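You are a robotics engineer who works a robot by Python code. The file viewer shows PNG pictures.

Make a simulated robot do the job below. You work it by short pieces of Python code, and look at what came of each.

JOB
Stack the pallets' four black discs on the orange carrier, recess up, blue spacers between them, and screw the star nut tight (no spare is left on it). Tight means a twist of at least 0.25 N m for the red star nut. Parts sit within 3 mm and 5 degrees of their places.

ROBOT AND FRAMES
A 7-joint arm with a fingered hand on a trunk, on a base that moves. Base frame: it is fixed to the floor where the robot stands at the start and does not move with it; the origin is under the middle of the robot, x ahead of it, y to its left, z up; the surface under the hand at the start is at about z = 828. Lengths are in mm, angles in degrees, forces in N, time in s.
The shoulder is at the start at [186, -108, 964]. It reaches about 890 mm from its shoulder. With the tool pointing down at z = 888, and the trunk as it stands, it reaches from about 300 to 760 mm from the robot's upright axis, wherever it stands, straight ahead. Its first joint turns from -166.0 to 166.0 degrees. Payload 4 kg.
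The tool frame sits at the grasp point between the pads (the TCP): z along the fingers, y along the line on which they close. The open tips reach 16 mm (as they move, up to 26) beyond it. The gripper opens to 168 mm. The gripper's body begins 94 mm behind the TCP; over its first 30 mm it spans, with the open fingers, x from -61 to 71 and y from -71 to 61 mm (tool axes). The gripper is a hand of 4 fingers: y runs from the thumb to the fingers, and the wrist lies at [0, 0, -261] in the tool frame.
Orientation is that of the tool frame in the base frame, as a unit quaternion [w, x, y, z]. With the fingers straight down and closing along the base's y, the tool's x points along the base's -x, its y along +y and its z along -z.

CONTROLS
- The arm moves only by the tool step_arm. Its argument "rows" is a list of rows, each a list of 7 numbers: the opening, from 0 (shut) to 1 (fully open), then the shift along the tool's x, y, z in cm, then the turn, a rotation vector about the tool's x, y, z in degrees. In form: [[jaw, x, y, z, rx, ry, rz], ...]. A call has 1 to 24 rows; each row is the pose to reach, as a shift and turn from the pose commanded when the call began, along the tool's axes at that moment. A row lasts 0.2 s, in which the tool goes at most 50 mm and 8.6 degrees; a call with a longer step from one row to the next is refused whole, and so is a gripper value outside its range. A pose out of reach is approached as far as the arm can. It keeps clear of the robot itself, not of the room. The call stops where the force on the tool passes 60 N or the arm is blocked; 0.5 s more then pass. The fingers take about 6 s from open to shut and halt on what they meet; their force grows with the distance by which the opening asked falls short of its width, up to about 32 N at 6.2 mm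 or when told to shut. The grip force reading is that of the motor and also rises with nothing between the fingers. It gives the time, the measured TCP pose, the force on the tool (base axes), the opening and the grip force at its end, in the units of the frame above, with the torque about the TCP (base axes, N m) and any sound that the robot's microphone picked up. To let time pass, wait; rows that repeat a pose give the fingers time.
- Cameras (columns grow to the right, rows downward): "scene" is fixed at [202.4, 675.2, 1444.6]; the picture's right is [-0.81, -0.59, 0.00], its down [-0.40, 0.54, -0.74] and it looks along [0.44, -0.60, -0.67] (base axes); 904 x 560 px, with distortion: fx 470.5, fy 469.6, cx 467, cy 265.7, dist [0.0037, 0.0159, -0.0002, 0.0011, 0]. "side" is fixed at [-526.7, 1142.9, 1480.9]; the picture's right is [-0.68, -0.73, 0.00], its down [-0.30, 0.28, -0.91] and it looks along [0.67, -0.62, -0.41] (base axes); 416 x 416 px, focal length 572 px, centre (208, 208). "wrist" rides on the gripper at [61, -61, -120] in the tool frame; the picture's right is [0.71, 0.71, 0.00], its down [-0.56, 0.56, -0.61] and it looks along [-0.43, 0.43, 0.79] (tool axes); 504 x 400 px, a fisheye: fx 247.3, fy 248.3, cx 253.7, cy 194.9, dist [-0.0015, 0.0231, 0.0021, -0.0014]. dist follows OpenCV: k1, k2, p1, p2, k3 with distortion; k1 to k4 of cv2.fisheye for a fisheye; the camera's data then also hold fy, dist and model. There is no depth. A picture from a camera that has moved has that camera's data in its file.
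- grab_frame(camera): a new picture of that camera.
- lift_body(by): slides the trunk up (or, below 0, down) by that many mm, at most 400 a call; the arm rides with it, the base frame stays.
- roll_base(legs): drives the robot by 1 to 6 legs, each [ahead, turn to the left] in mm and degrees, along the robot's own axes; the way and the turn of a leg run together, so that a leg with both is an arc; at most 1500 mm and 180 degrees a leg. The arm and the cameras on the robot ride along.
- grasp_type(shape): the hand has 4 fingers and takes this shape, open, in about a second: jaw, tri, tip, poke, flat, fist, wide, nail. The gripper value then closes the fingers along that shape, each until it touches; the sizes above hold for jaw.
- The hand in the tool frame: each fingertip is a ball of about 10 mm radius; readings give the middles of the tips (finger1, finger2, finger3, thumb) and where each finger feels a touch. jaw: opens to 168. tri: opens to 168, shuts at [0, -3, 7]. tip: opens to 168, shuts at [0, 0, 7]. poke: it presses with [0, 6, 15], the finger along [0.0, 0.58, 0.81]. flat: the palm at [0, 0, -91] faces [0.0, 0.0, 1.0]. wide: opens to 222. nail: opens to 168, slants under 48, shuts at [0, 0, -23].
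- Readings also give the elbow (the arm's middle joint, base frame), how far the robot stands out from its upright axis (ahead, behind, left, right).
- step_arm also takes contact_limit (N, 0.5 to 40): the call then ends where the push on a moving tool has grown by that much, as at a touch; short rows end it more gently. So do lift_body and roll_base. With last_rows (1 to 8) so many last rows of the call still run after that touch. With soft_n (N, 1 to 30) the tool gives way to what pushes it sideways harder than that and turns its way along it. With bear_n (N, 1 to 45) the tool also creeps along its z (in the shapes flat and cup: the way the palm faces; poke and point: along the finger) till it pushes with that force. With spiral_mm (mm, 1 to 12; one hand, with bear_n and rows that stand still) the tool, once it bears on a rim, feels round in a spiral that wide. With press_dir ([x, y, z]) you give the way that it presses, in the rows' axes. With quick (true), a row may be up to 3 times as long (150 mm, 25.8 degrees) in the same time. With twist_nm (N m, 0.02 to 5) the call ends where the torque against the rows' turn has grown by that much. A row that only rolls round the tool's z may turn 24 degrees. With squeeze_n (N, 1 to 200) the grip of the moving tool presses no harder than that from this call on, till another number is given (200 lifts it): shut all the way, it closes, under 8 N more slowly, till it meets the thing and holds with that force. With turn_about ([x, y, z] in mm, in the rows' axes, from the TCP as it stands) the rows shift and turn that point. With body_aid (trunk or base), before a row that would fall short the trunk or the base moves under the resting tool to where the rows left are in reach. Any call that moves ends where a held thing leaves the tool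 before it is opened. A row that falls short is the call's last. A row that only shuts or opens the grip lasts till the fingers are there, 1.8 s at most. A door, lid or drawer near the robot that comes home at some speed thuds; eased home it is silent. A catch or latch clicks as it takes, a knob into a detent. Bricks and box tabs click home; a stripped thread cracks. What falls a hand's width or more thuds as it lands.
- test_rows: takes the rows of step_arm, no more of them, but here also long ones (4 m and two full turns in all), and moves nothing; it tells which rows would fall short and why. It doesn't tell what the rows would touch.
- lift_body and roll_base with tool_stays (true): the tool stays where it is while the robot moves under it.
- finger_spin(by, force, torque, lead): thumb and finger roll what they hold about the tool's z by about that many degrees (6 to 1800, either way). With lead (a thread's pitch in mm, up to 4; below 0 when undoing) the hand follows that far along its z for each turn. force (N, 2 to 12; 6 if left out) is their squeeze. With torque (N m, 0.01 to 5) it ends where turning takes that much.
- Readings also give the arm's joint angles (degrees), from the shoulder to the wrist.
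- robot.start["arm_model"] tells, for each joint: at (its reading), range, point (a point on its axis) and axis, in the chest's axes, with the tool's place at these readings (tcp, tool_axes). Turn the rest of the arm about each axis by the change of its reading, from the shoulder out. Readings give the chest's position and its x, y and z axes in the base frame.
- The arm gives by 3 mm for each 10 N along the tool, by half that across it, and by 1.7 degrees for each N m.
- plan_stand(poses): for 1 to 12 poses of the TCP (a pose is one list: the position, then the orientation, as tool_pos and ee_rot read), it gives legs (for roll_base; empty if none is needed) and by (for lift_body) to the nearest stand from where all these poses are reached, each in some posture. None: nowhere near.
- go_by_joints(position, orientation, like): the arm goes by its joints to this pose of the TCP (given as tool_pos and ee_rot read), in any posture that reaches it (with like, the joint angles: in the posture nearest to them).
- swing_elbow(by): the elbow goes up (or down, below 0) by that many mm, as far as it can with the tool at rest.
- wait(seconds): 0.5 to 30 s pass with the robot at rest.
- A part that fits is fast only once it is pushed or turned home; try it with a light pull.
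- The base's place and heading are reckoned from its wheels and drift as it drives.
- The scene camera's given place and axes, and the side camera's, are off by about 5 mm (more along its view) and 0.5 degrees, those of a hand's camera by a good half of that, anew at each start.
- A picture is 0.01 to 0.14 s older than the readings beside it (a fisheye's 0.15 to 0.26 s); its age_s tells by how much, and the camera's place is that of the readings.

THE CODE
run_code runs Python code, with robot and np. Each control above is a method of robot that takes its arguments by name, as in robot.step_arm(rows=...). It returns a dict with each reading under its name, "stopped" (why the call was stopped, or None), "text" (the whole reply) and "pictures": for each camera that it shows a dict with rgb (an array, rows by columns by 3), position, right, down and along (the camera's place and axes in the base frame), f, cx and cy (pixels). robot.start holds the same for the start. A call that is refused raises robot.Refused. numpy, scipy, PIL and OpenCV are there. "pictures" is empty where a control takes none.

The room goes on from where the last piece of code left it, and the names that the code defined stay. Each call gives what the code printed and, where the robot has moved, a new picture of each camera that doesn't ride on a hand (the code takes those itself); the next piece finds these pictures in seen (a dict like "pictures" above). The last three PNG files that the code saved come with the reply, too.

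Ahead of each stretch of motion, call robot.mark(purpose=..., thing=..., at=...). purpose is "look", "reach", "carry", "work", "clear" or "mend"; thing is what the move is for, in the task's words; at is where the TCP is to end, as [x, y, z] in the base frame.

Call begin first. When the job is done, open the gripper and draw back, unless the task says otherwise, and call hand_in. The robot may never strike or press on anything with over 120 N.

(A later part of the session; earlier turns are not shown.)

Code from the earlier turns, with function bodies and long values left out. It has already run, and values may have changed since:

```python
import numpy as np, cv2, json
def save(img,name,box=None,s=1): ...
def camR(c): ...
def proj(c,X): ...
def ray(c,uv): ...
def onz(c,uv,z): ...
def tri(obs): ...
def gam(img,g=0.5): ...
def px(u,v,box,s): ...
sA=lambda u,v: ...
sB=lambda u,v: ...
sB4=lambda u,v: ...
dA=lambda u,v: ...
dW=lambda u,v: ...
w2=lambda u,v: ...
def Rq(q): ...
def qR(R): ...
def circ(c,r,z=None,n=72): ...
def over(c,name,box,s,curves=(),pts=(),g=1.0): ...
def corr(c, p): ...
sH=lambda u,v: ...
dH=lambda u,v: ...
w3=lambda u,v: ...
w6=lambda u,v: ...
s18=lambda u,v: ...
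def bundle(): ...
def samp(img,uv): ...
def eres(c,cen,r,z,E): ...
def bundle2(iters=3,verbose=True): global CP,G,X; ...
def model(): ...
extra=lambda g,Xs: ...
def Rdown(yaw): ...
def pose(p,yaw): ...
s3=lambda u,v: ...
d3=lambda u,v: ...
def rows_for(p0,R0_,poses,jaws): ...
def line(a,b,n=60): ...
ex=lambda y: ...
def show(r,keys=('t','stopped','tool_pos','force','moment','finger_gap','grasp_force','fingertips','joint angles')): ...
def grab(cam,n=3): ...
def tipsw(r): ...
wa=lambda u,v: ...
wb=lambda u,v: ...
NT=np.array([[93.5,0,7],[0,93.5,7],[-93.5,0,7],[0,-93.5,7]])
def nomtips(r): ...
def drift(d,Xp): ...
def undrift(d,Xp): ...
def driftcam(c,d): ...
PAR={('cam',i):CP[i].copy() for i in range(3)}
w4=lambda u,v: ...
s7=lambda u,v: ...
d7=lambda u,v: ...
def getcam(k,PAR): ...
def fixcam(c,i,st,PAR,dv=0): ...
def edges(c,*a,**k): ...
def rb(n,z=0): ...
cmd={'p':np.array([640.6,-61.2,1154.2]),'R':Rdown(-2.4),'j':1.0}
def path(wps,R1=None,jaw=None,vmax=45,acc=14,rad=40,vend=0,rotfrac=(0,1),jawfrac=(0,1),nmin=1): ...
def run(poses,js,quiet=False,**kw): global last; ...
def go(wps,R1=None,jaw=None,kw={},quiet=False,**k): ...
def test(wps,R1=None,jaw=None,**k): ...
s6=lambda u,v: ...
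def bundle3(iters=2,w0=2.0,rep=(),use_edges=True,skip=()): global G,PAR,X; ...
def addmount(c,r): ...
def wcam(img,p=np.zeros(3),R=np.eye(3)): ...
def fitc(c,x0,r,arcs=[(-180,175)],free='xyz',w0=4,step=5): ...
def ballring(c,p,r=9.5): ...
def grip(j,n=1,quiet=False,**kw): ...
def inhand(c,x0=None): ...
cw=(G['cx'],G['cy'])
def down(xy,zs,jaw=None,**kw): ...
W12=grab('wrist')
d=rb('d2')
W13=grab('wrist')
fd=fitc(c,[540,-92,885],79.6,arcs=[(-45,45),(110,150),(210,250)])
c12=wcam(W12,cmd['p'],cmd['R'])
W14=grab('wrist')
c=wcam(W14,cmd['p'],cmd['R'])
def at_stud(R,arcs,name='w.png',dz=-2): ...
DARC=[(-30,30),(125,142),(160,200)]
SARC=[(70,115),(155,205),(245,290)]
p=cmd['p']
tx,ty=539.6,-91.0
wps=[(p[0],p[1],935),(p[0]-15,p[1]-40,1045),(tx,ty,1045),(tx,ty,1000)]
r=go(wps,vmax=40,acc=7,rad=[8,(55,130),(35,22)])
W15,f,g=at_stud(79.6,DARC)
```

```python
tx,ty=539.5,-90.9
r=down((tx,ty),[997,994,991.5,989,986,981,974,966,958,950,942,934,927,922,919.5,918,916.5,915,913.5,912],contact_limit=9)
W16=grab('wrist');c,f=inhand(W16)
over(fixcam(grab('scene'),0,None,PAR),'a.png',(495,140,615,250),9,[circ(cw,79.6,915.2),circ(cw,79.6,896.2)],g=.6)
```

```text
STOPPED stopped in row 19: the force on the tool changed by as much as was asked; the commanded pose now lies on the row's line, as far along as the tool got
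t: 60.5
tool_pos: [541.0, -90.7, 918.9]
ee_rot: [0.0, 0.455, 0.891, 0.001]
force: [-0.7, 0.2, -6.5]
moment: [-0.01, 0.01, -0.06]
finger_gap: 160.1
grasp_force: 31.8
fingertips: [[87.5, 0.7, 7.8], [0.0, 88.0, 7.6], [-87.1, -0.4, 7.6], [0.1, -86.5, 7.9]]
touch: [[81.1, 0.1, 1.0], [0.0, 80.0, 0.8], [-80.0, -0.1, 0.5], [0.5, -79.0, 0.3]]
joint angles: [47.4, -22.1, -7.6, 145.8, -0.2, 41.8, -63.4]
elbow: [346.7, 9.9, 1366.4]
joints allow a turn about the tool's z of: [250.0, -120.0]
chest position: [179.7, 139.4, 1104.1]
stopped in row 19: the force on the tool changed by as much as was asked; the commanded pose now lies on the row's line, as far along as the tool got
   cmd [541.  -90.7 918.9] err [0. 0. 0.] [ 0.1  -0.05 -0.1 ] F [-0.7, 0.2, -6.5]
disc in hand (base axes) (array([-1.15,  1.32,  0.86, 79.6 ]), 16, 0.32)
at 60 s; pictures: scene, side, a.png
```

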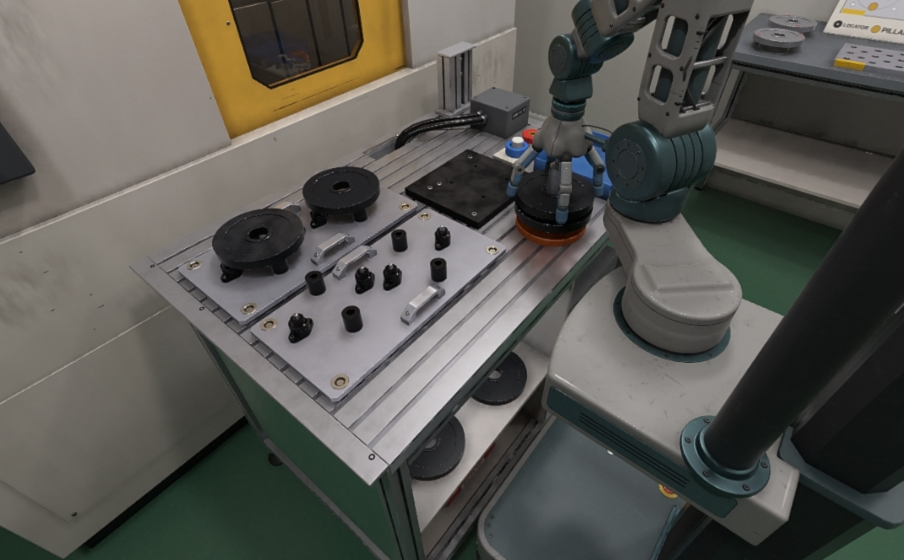

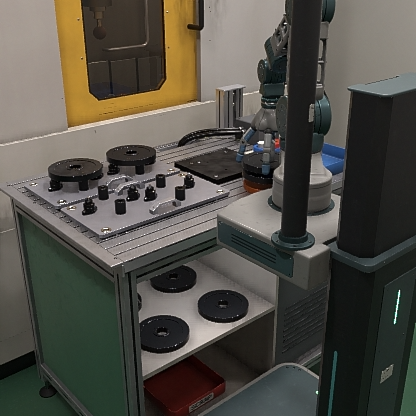

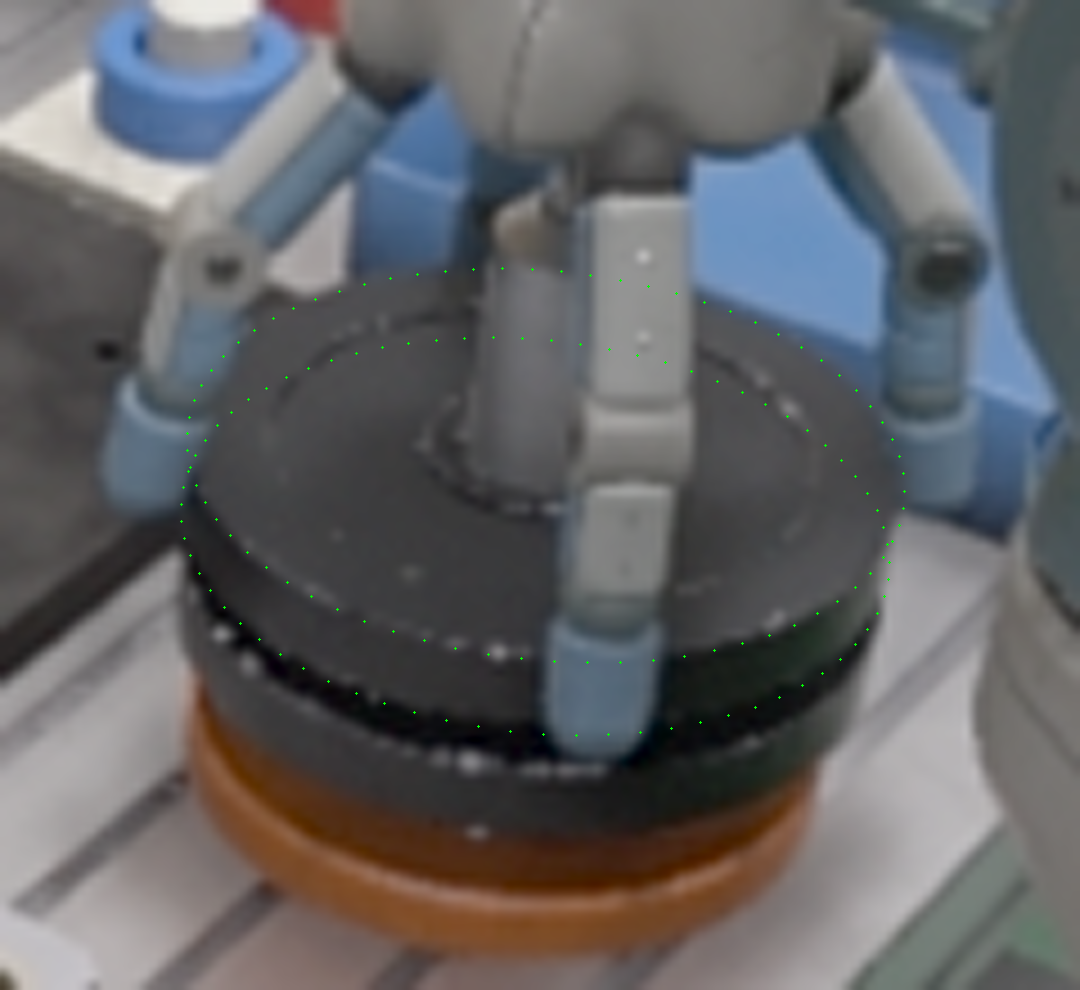

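```python
robot.mark(purpose='clear',thing='second black disc',at=[540,-91,1035])
r=grip(1,1,quiet=True);print(r['finger_gap'],r.get('touch'))
assert r['finger_gap']>166 and not r.get('touch')
c=wcam(grab('wrist'),cmd['p'],cmd['R']);print('disc2',fitc(c,[541,-92,917],79.6,arcs=[(-30,30),(110,125),(145,150),(210,215),(235,250)],step=3))
robot.mark(purpose='reach',thing='second blue spacer',at=[752,-298,864])
p=cmd['p']
wps=[(p[0],p[1],1045),(752.5,-298.2,1025),(752.5,-298.2,891)]
r=go(wps,jaw=80/168,rad=[(25,60),(110,90)],vmax=42,acc=12,jawfrac=(.14,1))
W17=grab('wrist')
c=wcam(W17,cmd['p'],cmd['R']);f=fitc(c,[753,-298,861],28.6,arcs=[(-150,150)]);print(f)
over(c,'w.png',(130,60,380,270),5,[circ(f[0],28.6)]+[circ(f[0],28.6,f[0][2]-k*11.5,36) for k in (1,2)],g=.8)
```

```text
cmd [539.5 -90.9 919.3] err [ 2.   0.3 -0.8] [ 0.15  0.05 -0.1 ] F [-0.6, -0.6, 1.5]
166.9 [[80.6, -1.0, 0.8], None, None, [-0.1, -79.9, 0.4]]
Traceback (most recent call last):
  File "code39", line 4, in <module>
    assert r['finger_gap']>166 and not r.get('touch')
           ^^^^^^^^^^^^^^^^^^^^^^^^^^^^^^^^^^^^^^^^^^
AssertionError
at 62 s; pictures: scene, side
```

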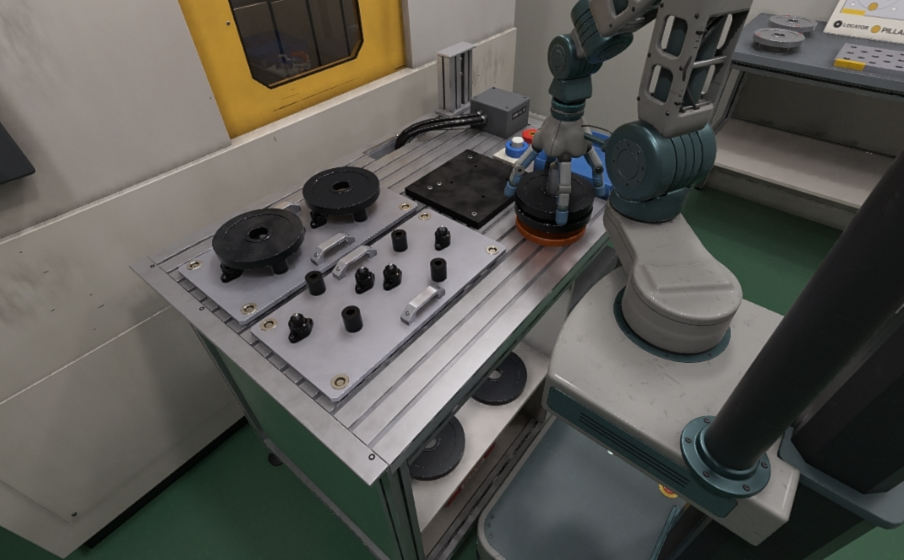

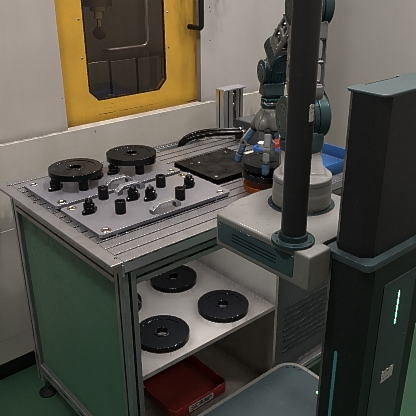

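```python
print(r['text'])
q=robot.grab_frame(camera='wrist');print(q['text'])
Wn=grab('wrist');c=wcam(Wn,cmd['p'],cmd['R']);f=fitc(c,[541,-92,917],79.6,arcs=[(-30,30),(110,125),(145,150),(210,215),(235,250)],step=3);print(f)
over(c,'w.png',(80,20,440,300),4,[circ(f[0],79.6)]+[ballring(c,cmd['p']+cmd['R']@t) for t in NT],g=.7)
```

```text
t: 61.8
tool_pos: [541.5, -90.6, 918.5]
ee_rot: [-0.001, 0.455, 0.891, 0.001]
force: [-0.6, -0.6, 1.5]
mean force: [-0.95, -0.41, -1.2]
moment: [0.07, 0.02, 0.01]
finger_gap: 166.9
grasp_force: 0.0
shape: jaw
fingertips: [[91.6, 0.5, 8.3], [0.2, 91.3, 7.7], [-91.9, -0.7, 7.6], [0.0, -90.9, 8.3]]
touch: [[80.6, -1.0, 0.8], -, -, [-0.1, -79.9, 0.4]]
joint angles: [47.2, -22.1, -7.3, 145.7, -0.1, 41.6, -63.4]
elbow: [348.6, 10.1, 1368.8]
joints allow a turn about the tool's z of: [250.0, -120.0]
trunk travel left (down, up): [-588.0, 2.0]
robot x, y, heading: [178.7, 138.8, -2.0]
stands out: [458.0, 255.0, 267.0, 301.0]
chest position: [179.3, 139.6, 1104.2]
chest axes: [[0.9991, -0.0419, 0.0001], [0.0419, 0.9991, 0.0], [-0.0001, 0.0, 1.0]]
taken
(array([539.02, -92.77, 918.86,  79.6 ]), 24, 0.28)
at 62 s; pictures: w.png
```

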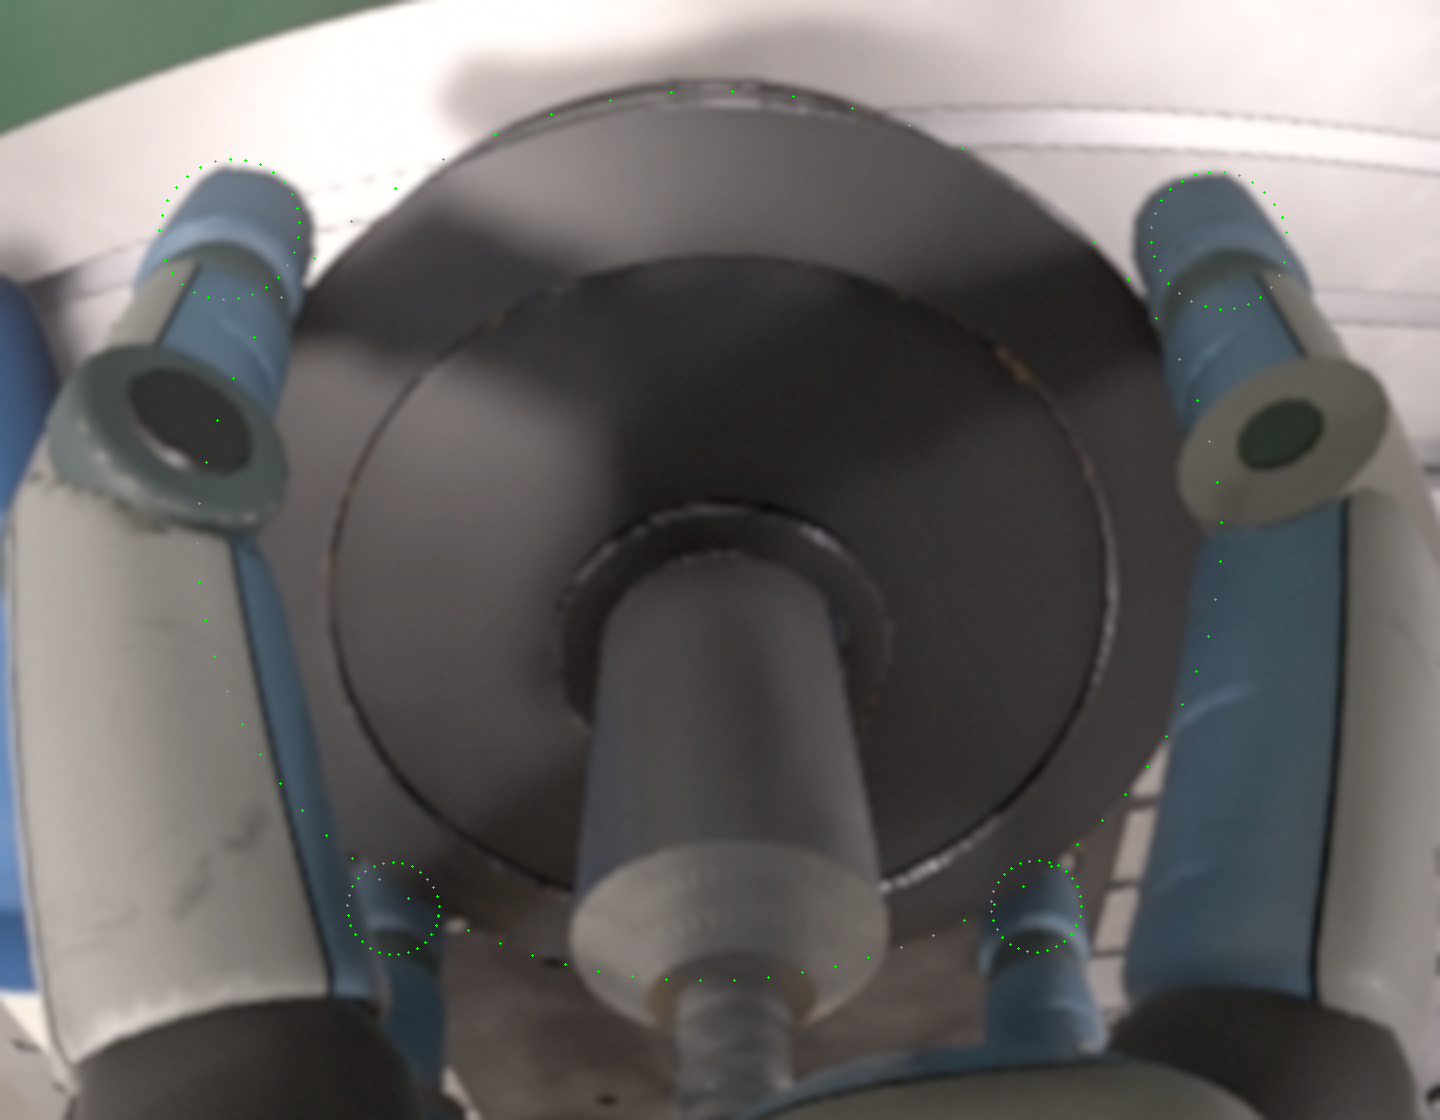

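```python
robot.mark(purpose='reach',thing='second blue spacer',at=[752,-298,864])
p=cmd['p']
wps=[(p[0],p[1],1045),(752.5,-298.2,1025),(752.5,-298.2,891)]
r=go(wps,jaw=80/168,rad=[(25,60),(110,90)],vmax=42,acc=10,jawfrac=(.2,1))
W17=grab('wrist')
c=wcam(W17,cmd['p'],cmd['R']);f=fitc(c,[753,-298,861],28.6,arcs=[(-150,150)]);print(f)
over(c,'w.png',(130,60,380,270),5,[circ(f[0],28.6)]+[circ(f[0],28.6,f[0][2]-k*11.5,36) for k in (1,2)],g=.8)
S17=fixcam(grab('scene'),0,None,PAR)
print(fitc(S17,[cw[0],cw[1],916],79.6,arcs=[(100,160),(200,260)],free='z',w0=2))
over(S17,'a.png',(495,140,615,250),9,[circ(cw,79.6,916.5),circ(cw,79.6,897.5)],g=.6)
```

```text
t: 65.5
tool_pos: [754.5, -297.8, 887.6]
ee_rot: [-0.001, 0.455, 0.891, 0.001]
force: [-0.2, 0.3, -0.1]
moment: [0.02, -0.03, 0.02]
finger_gap: 78.5
grasp_force: 0.1
fingertips: [[46.9, 0.1, 6.1], [0.6, 47.6, 6.5], [-47.1, 0.1, 5.7], [0.1, -47.7, 5.7]]
joint angles: [43.5, -7.5, 53.7, 59.7, -0.4, 66.5, -74.0]
elbow: [537.3, -125.2, 1231.3]
joints allow a turn about the tool's z of: [250.0, -100.0]
chest position: [179.4, 139.6, 1104.3]
   cmd [ 752.5 -298.2  891. ] err [ 2.   0.4 -3.4] [ 0.15  0.05 -0.1 ] F [-0.2, 0.3, -0.1]
(array([ 752.18, -298.28,  861.79,   28.6 ]), 61, 0.11)
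(array([536.64, -88.04, 917.32,  79.6 ]), 23, 0.34)
at 65 s; pictures: scene, side, w.png, a.png
```

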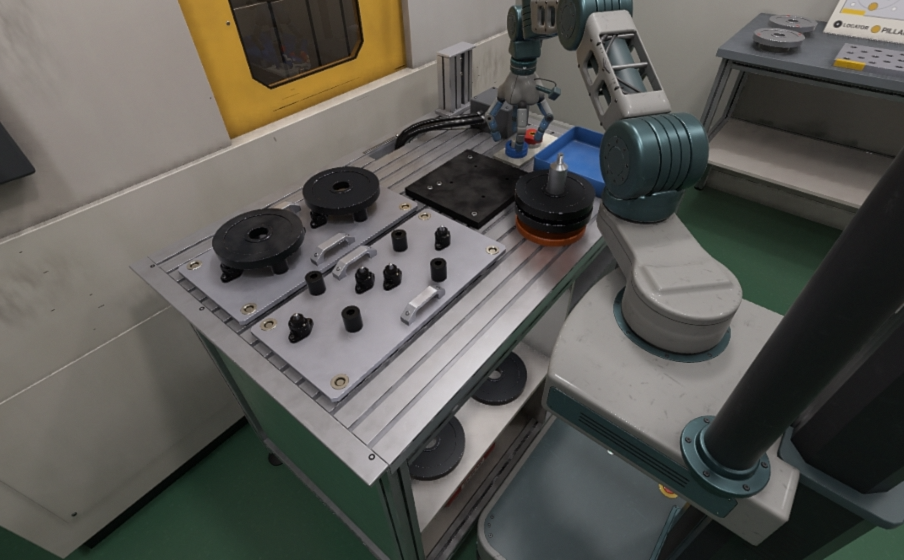

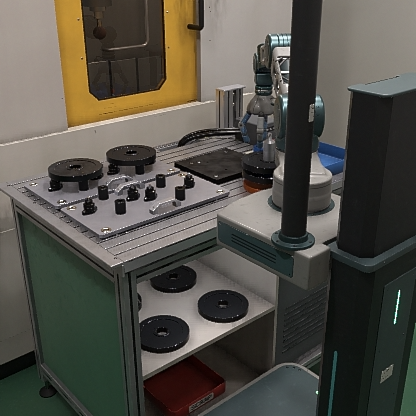

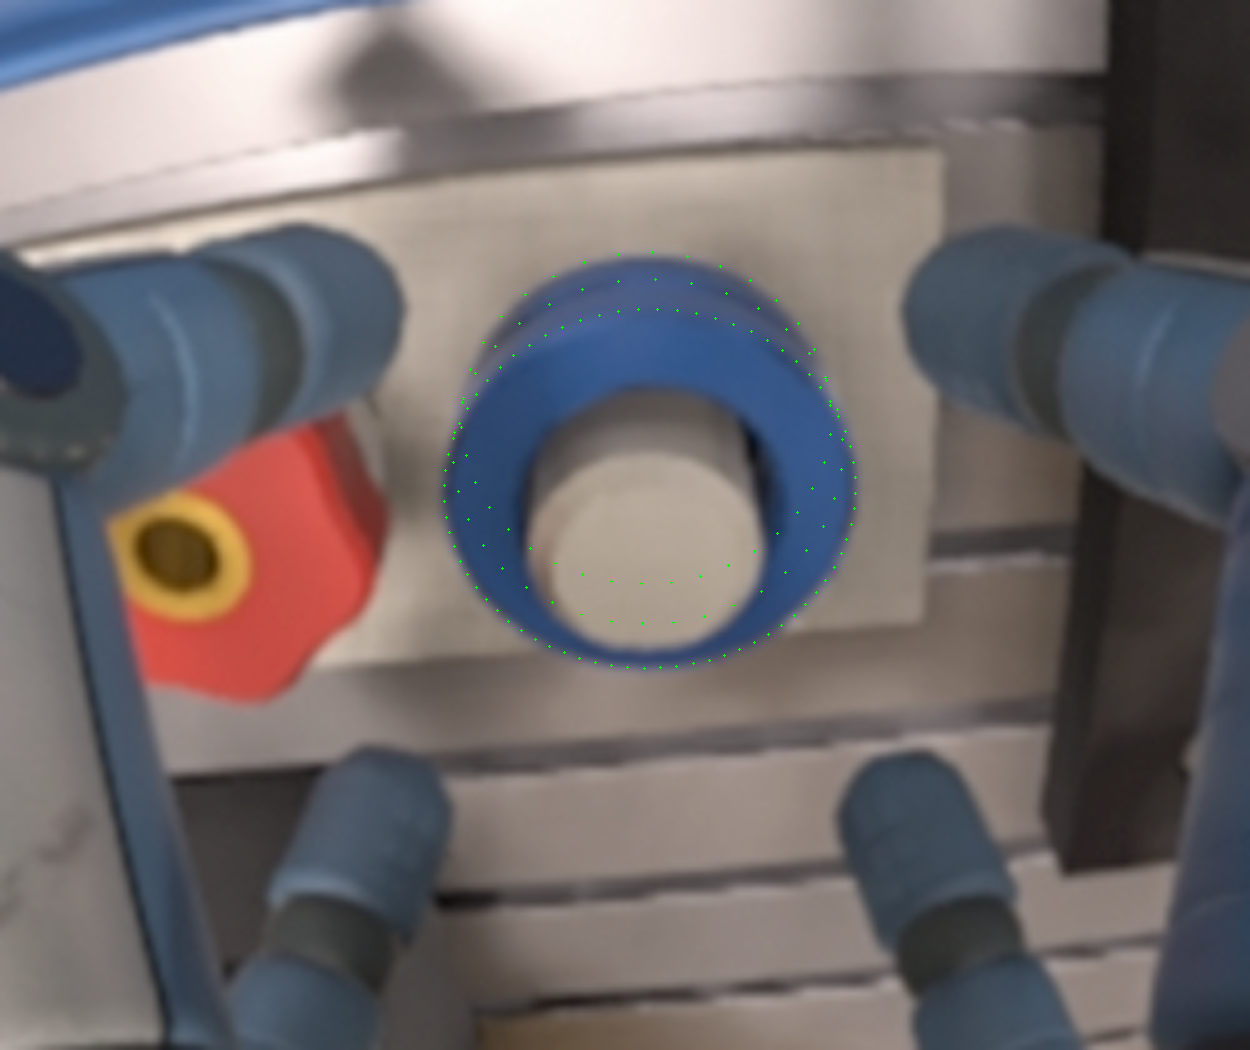

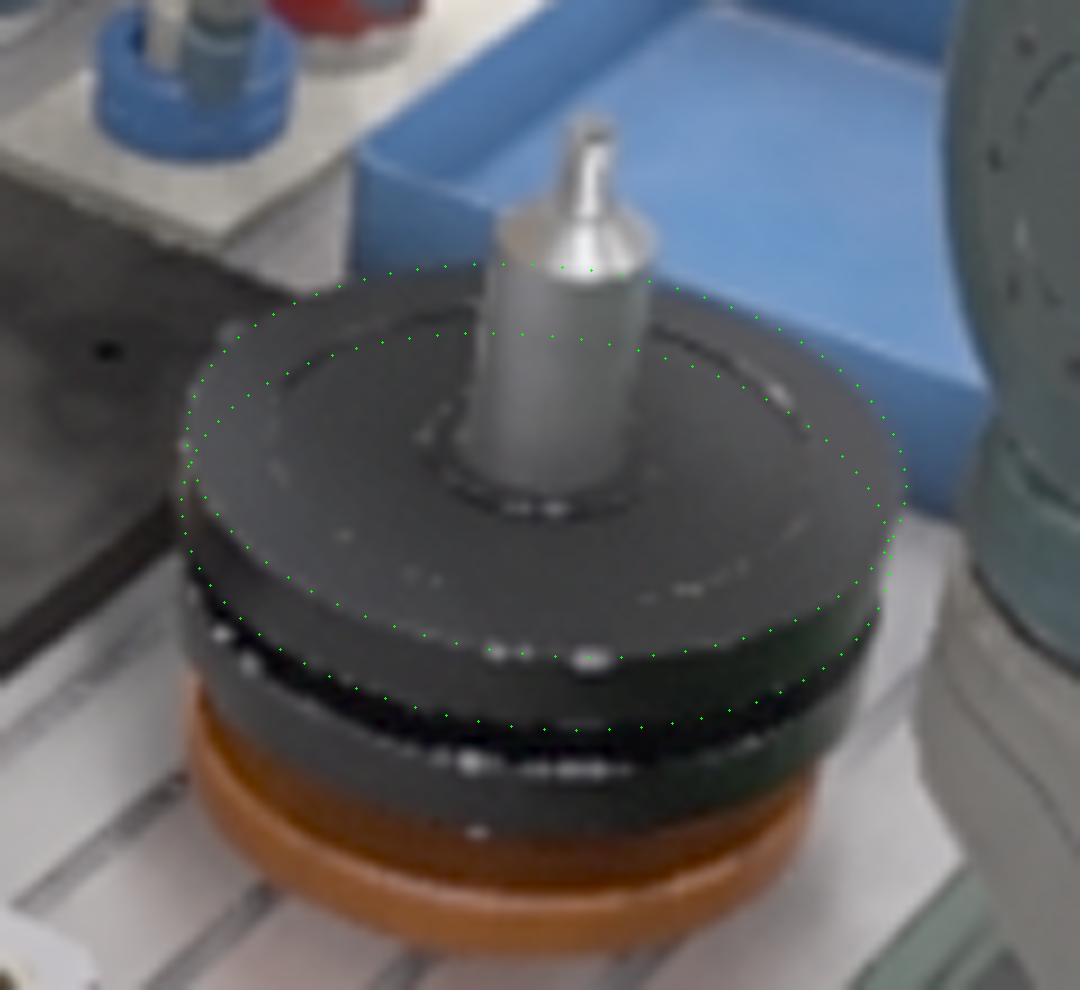

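```python
r=go([(751.5,-298.4,863.8)],jaw=73/168,vmax=14,acc=7,quiet=True)
assert not r['stopped'] and abs(r['force'][2])<3
r=grip(0,2,squeeze_n=12)
assert all(t is not None for t in r['touch']) and 48<r['finger_gap']<58
W18=grab('wrist');save(gam(W18['rgb'],.8),'b.png',(150,80,370,270),5)
robot.mark(purpose='carry',thing='second blue spacer',at=[540,-92,930])
p=cmd['p'];tx,ty=538.5,-92.6
wps=[(p[0],p[1],897),(p[0]-25,p[1]+25,1040),(tx,ty,1040),(tx,ty,1001)]
r=go(wps,vmax=42,acc=8,rad=[5,(80,70),(30,22)])
W19,f,g=at_stud(29.3,SARC)
```

```text
cmd [ 751.5 -298.4  863.8] err [-0.3 -0.2 -1.2] [ 0.15  0.05 -0.1 ] F [0.9, -0.3, 1.0]
t: 68.3
tool_pos: [751.2, -298.7, 862.5]
ee_rot: [-0.001, 0.455, 0.891, 0.001]
force: [-0.2, 0.0, -0.1]
mean force: [-0.08, 0.05, 0.14]
moment: [0.0, 0.0, -0.01]
finger_gap: 52.0
grasp_force: 12.0
fingertips: [[35.0, 0.1, 6.7], [-0.1, 36.3, 6.0], [-34.6, 0.4, 6.2], [0.4, -33.6, 6.1]]
touch: [[28.6, 0.4, 6.6], [-1.0, 28.0, 5.9], [-27.5, -1.3, 6.0], [1.6, -26.1, 6.3]]
joint angles: [43.6, -7.6, 55.8, 61.3, -0.3, 62.8, -74.1]
elbow: [539.2, -130.8, 1221.0]
joints allow a turn about the tool's z of: [250.0, -100.0]
chest position: [179.4, 139.5, 1104.2]
   cmd [ 751.5 -298.4  863.8] err [-0.3 -0.3 -1.3] [ 0.15  0.05 -0.1 ] F [-0.2, 0.0, -0.1]
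t: 71.8
tool_pos: [538.1, -92.2, 1000.6]
ee_rot: [-0.001, 0.455, 0.891, 0.001]
force: [0.5, 0.7, 0.1]
moment: [0.01, -0.02, -0.01]
finger_gap: 52.0
grasp_force: 11.7
fingertips: [[35.0, 0.1, 6.7], [-0.1, 36.3, 6.0], [-34.6, 0.4, 6.2], [0.4, -33.6, 6.1]]
touch: [[28.2, 0.5, 6.9], [-0.7, 29.2, 6.4], [-27.9, -0.8, 6.4], [1.3, -26.3, 5.9]]
joint angles: [47.3, -21.4, -19.3, 137.1, -0.3, 62.2, -64.0]
elbow: [298.5, 35.1, 1362.0]
joints allow a turn about the tool's z of: [270.0, -120.0]
chest position: [179.5, 139.5, 1104.2]
   cmd [ 538.5  -92.6 1001. ] err [-0.4  0.4 -0.4] [ 0.15  0.05 -0.1 ] F [0.5, 0.7, 0.1]
part (array([540.26, -93.16, 998.52,  29.3 ]), 49, 0.1) stud (array([538.16, -93.1 , 997.8 ,   5.2 ]), 23, 0.1) diff [-2.1  0.1]
at 72 s; pictures: scene, side, b.png, w.png
```

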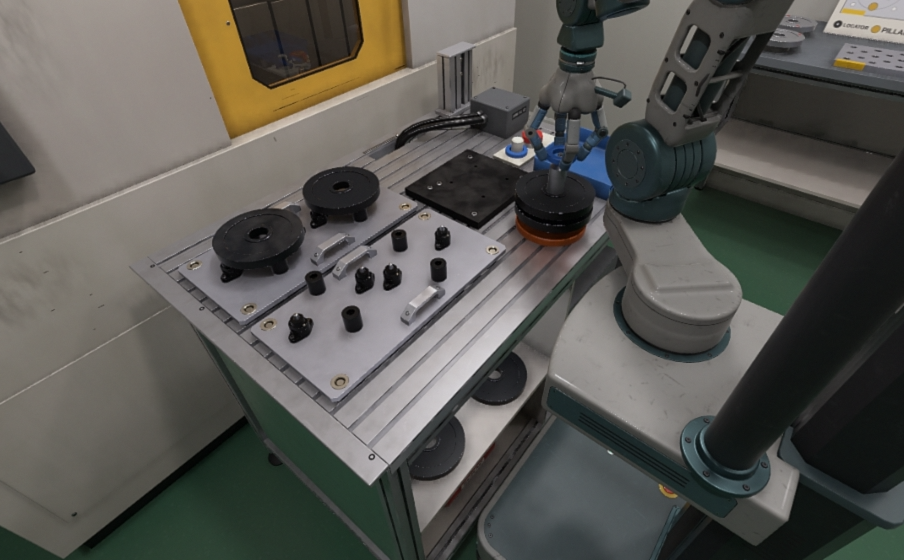

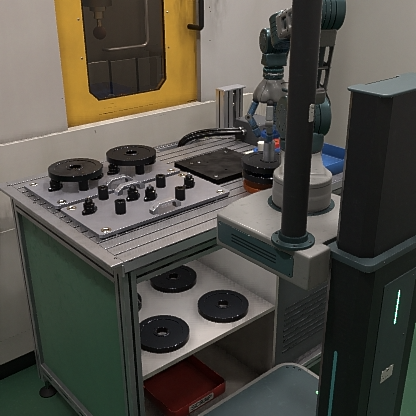

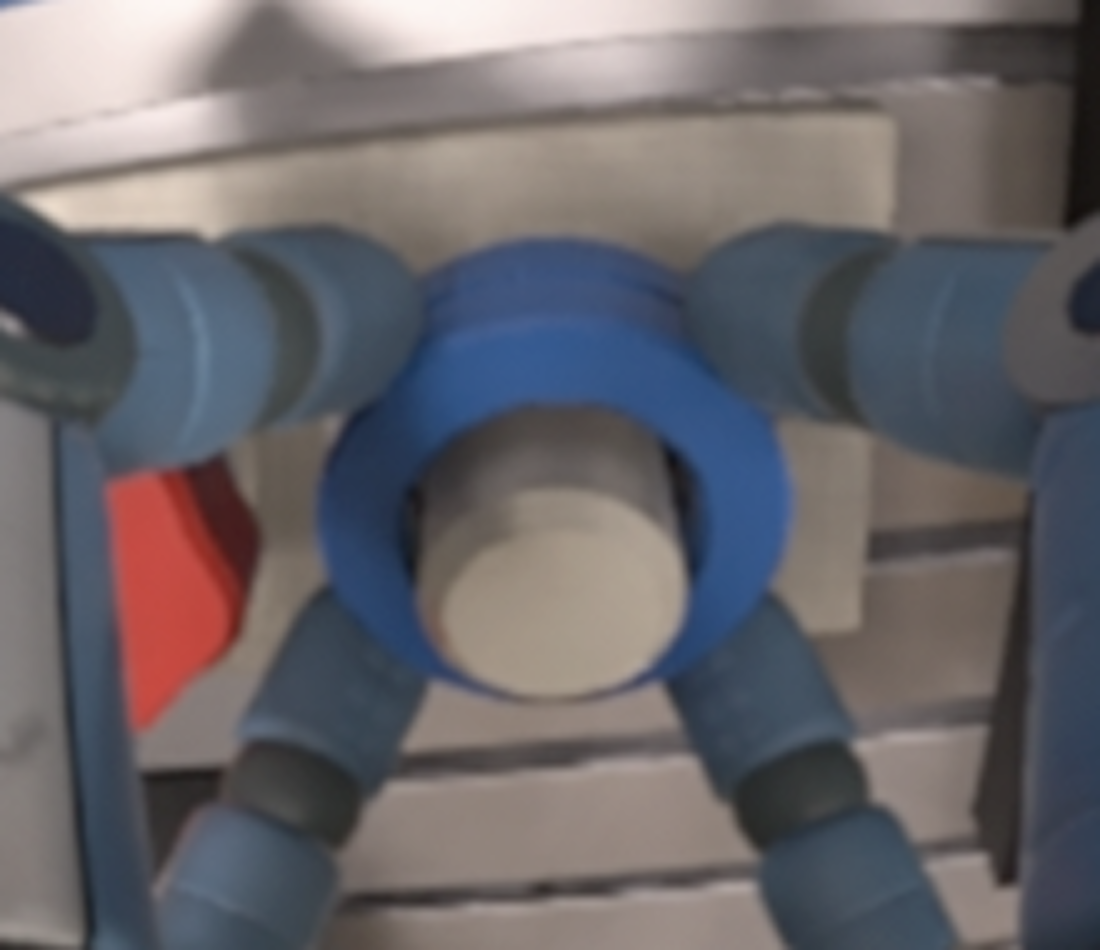

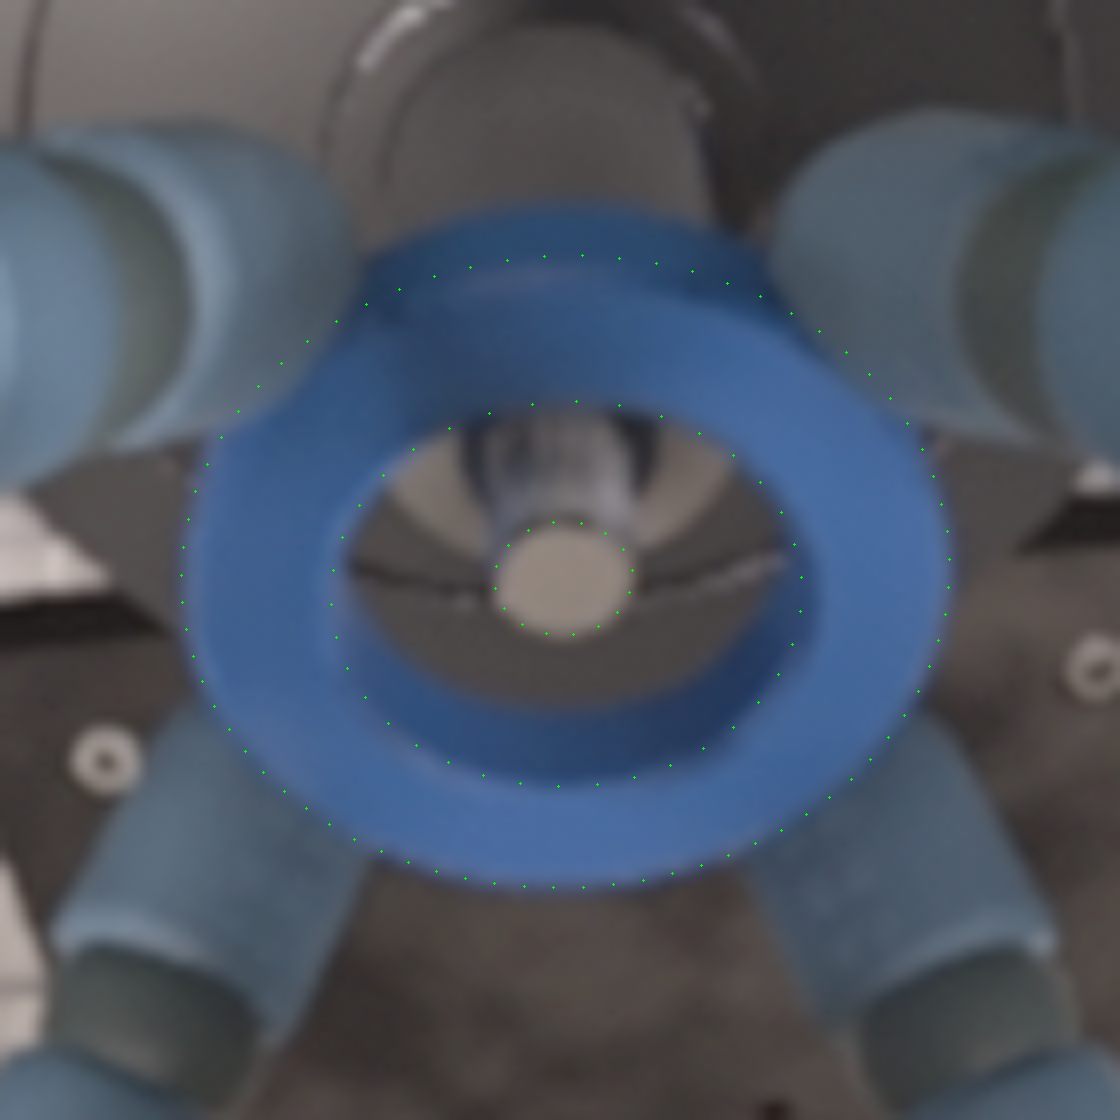

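```python
c=wcam(W19,cmd['p'],cmd['R']);print('disc2',fitc(c,[540,-93,917],79.6,arcs=[(-85,-40),(40,85)]))
tx,ty=537.8,-92.6
r=down((tx,ty),[997,992,988,985.5,983.5,981.5,979,974,967,959,951,944,938,934.5,932.5,931,929.5,928,926.5],contact_limit=8)
W20=grab('wrist');save(gam(W20['rgb'],.7),'w.png',(120,40,400,320),4)
```

```text
disc2 (array([542.33, -93.24, 911.62,  79.6 ]), 19, 0.1)
STOPPED stopped in row 16: the force on the tool changed by as much as was asked; the commanded pose now lies on the row's line, as far along as the tool got
t: 76.0
tool_pos: [539.5, -93.1, 932.9]
ee_rot: [-0.001, 0.455, 0.891, 0.001]
force: [0.6, 0.5, 0.6]
moment: [-0.01, 0.03, 0.0]
finger_gap: 52.0
grasp_force: 11.8
fingertips: [[35.5, 0.3, 6.5], [-0.1, 36.3, 6.0], [-34.6, 0.4, 6.2], [0.4, -33.6, 6.1]]
touch: [[28.2, 0.3, 7.2], [-1.0, 29.0, 5.5], [-27.8, -0.5, 6.3], [-0.5, -27.9, 7.1]]
joint angles: [46.9, -20.9, -10.4, 144.8, -0.2, 45.6, -64.2]
elbow: [335.4, 16.4, 1370.2]
joints allow a turn about the tool's z of: [270.0, -120.0]
chest position: [179.5, 139.7, 1104.1]
stopped in row 16: the force on the tool changed by as much as was asked; the commanded pose now lies on the row's line, as far along as the tool got
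   cmd [539.5 -93.1 932.9] err [0. 0. 0.] [ 0.15  0.05 -0.1 ] F [0.6, 0.5, 0.6]
at 76 s; pictures: scene, side, w.png
```

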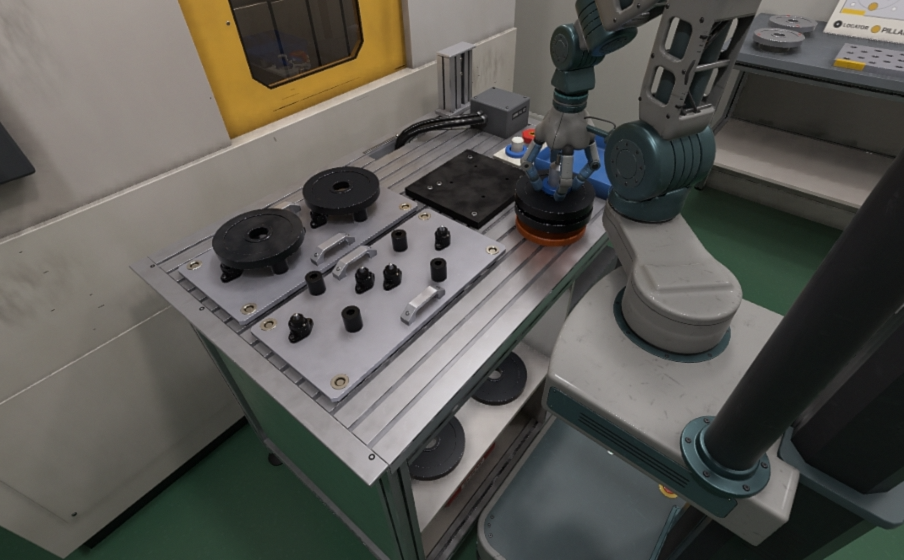

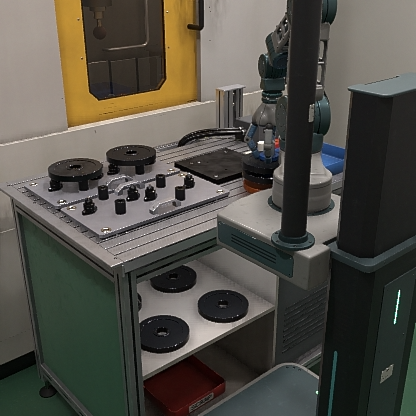

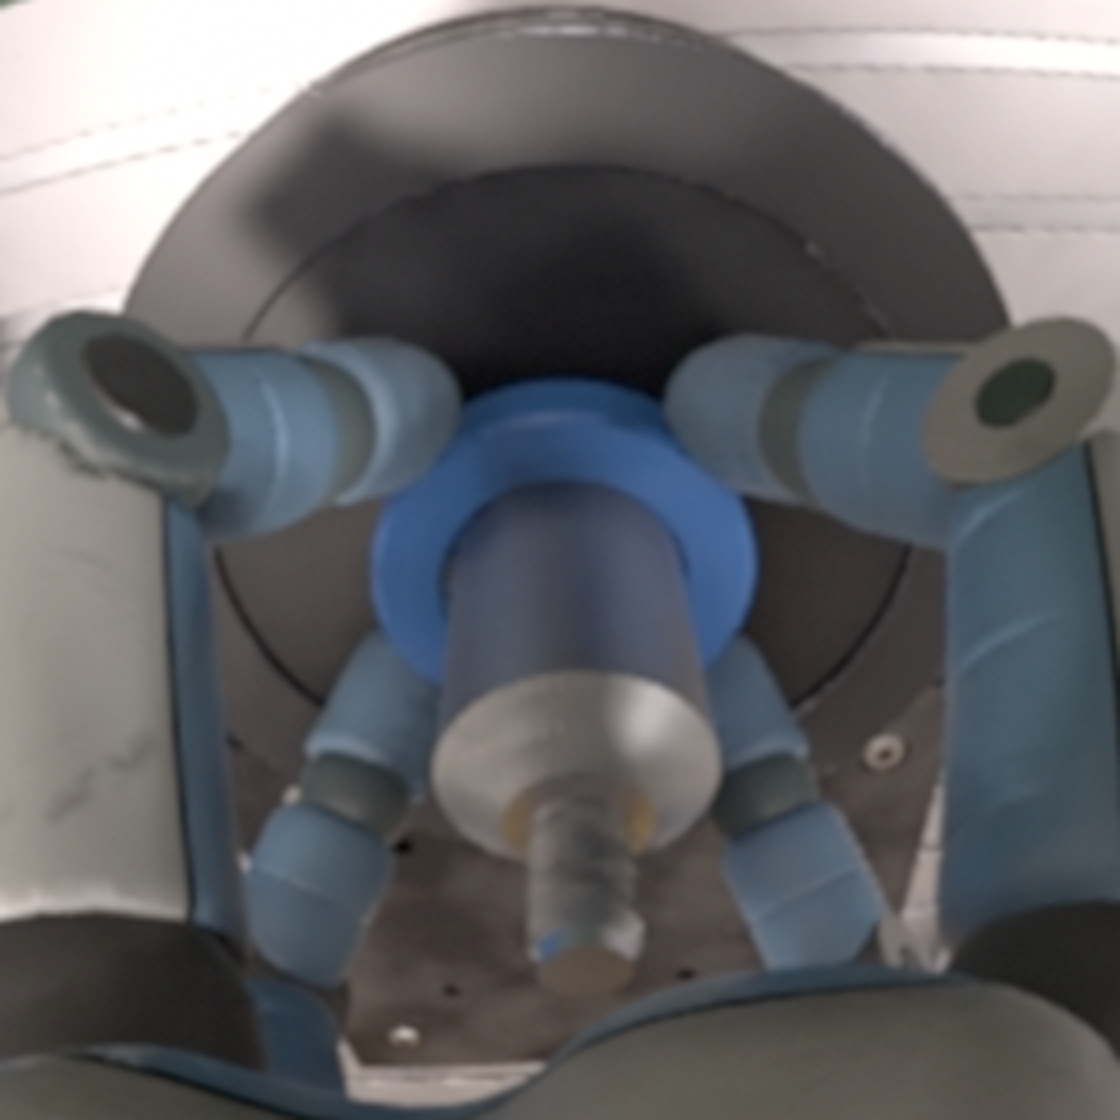

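```python
robot.mark(purpose='clear',thing='second blue spacer',at=[539,-93,1035])
r=grip(0.43,1,quiet=True);print(r['finger_gap'],r.get('touch'))
assert r['finger_gap']>66
d=rb('d3');p=cmd['p']
robot.mark(purpose='reach',thing='third black disc',at=[d[0],d[1],900])
wps=[(p[0],p[1],1045),(d[0]-25,d[1]-10,1010),(d[0]-.5,d[1],936)]
test(wps,jaw=1,rad=[(25,60),(130,60)],vmax=46,acc=12)
r=go(wps,jaw=1,rad=[(25,60),(130,60)],vmax=44,acc=10,jawfrac=(0,.85),kw=dict(squeeze_n=200))
W21=grab('wrist')
c=wcam(W21,cmd['p'],cmd['R']);f=fitc(c,[d[0],d[1],900],79.6);print(f)
d4=rb('d4');f4=fitc(c,[d4[0],d4[1],f[0][2]],79.6,arcs=[(80,220)],free='xy');print('d4',f4)
over(c,'w.png',(0,0,504,300),3,[circ(f[0],79.6),circ(f4[0],79.6)],g=.6)
over(fixcam(grab('scene'),0,None,PAR),'a.png',(495,140,615,250),9,[circ(cw,29.3,917,36),circ(cw,29.3,928.5,36)],g=.6)
```

```text
cmd [537.8 -92.6 933.3] err [ 1.5 -0.7 -0.5] [ 0.15  0.05 -0.1 ] F [0.3, 0.8, 0.3]
72.2 None
17 every row is in reach
t: 81.3
tool_pos: [925.0, 133.9, 938.6]
ee_rot: [-0.001, 0.455, 0.891, 0.001]
force: [0.1, -0.6, -0.3]
moment: [0.01, -0.01, 0.01]
finger_gap: 167.4
grasp_force: 0.0
fingertips: [[93.0, 0.2, 6.8], [0.0, 93.6, 7.0], [-93.4, 0.7, 6.9], [-0.1, -92.2, 7.3]]
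joint angles: [5.1, -9.5, 54.7, 47.7, -0.3, 77.5, -33.6]
elbow: [640.6, 124.2, 1223.6]
joints allow a turn about the tool's z of: [210.0, -180.0]
chest position: [179.5, 139.8, 1104.2]
   cmd [925.1 134.6 936. ] err [-0.1 -0.7  2.6] [ 0.15  0.05 -0.1 ] F [0.1, -0.6, -0.3]
(array([926.86, 137.24, 894.17,  79.6 ]), 70, 0.12)
d4 (array([931.84, 338.83, 894.17,  79.6 ]), 14, 0.06)
at 81 s; pictures: scene, side, w.png, a.png
```

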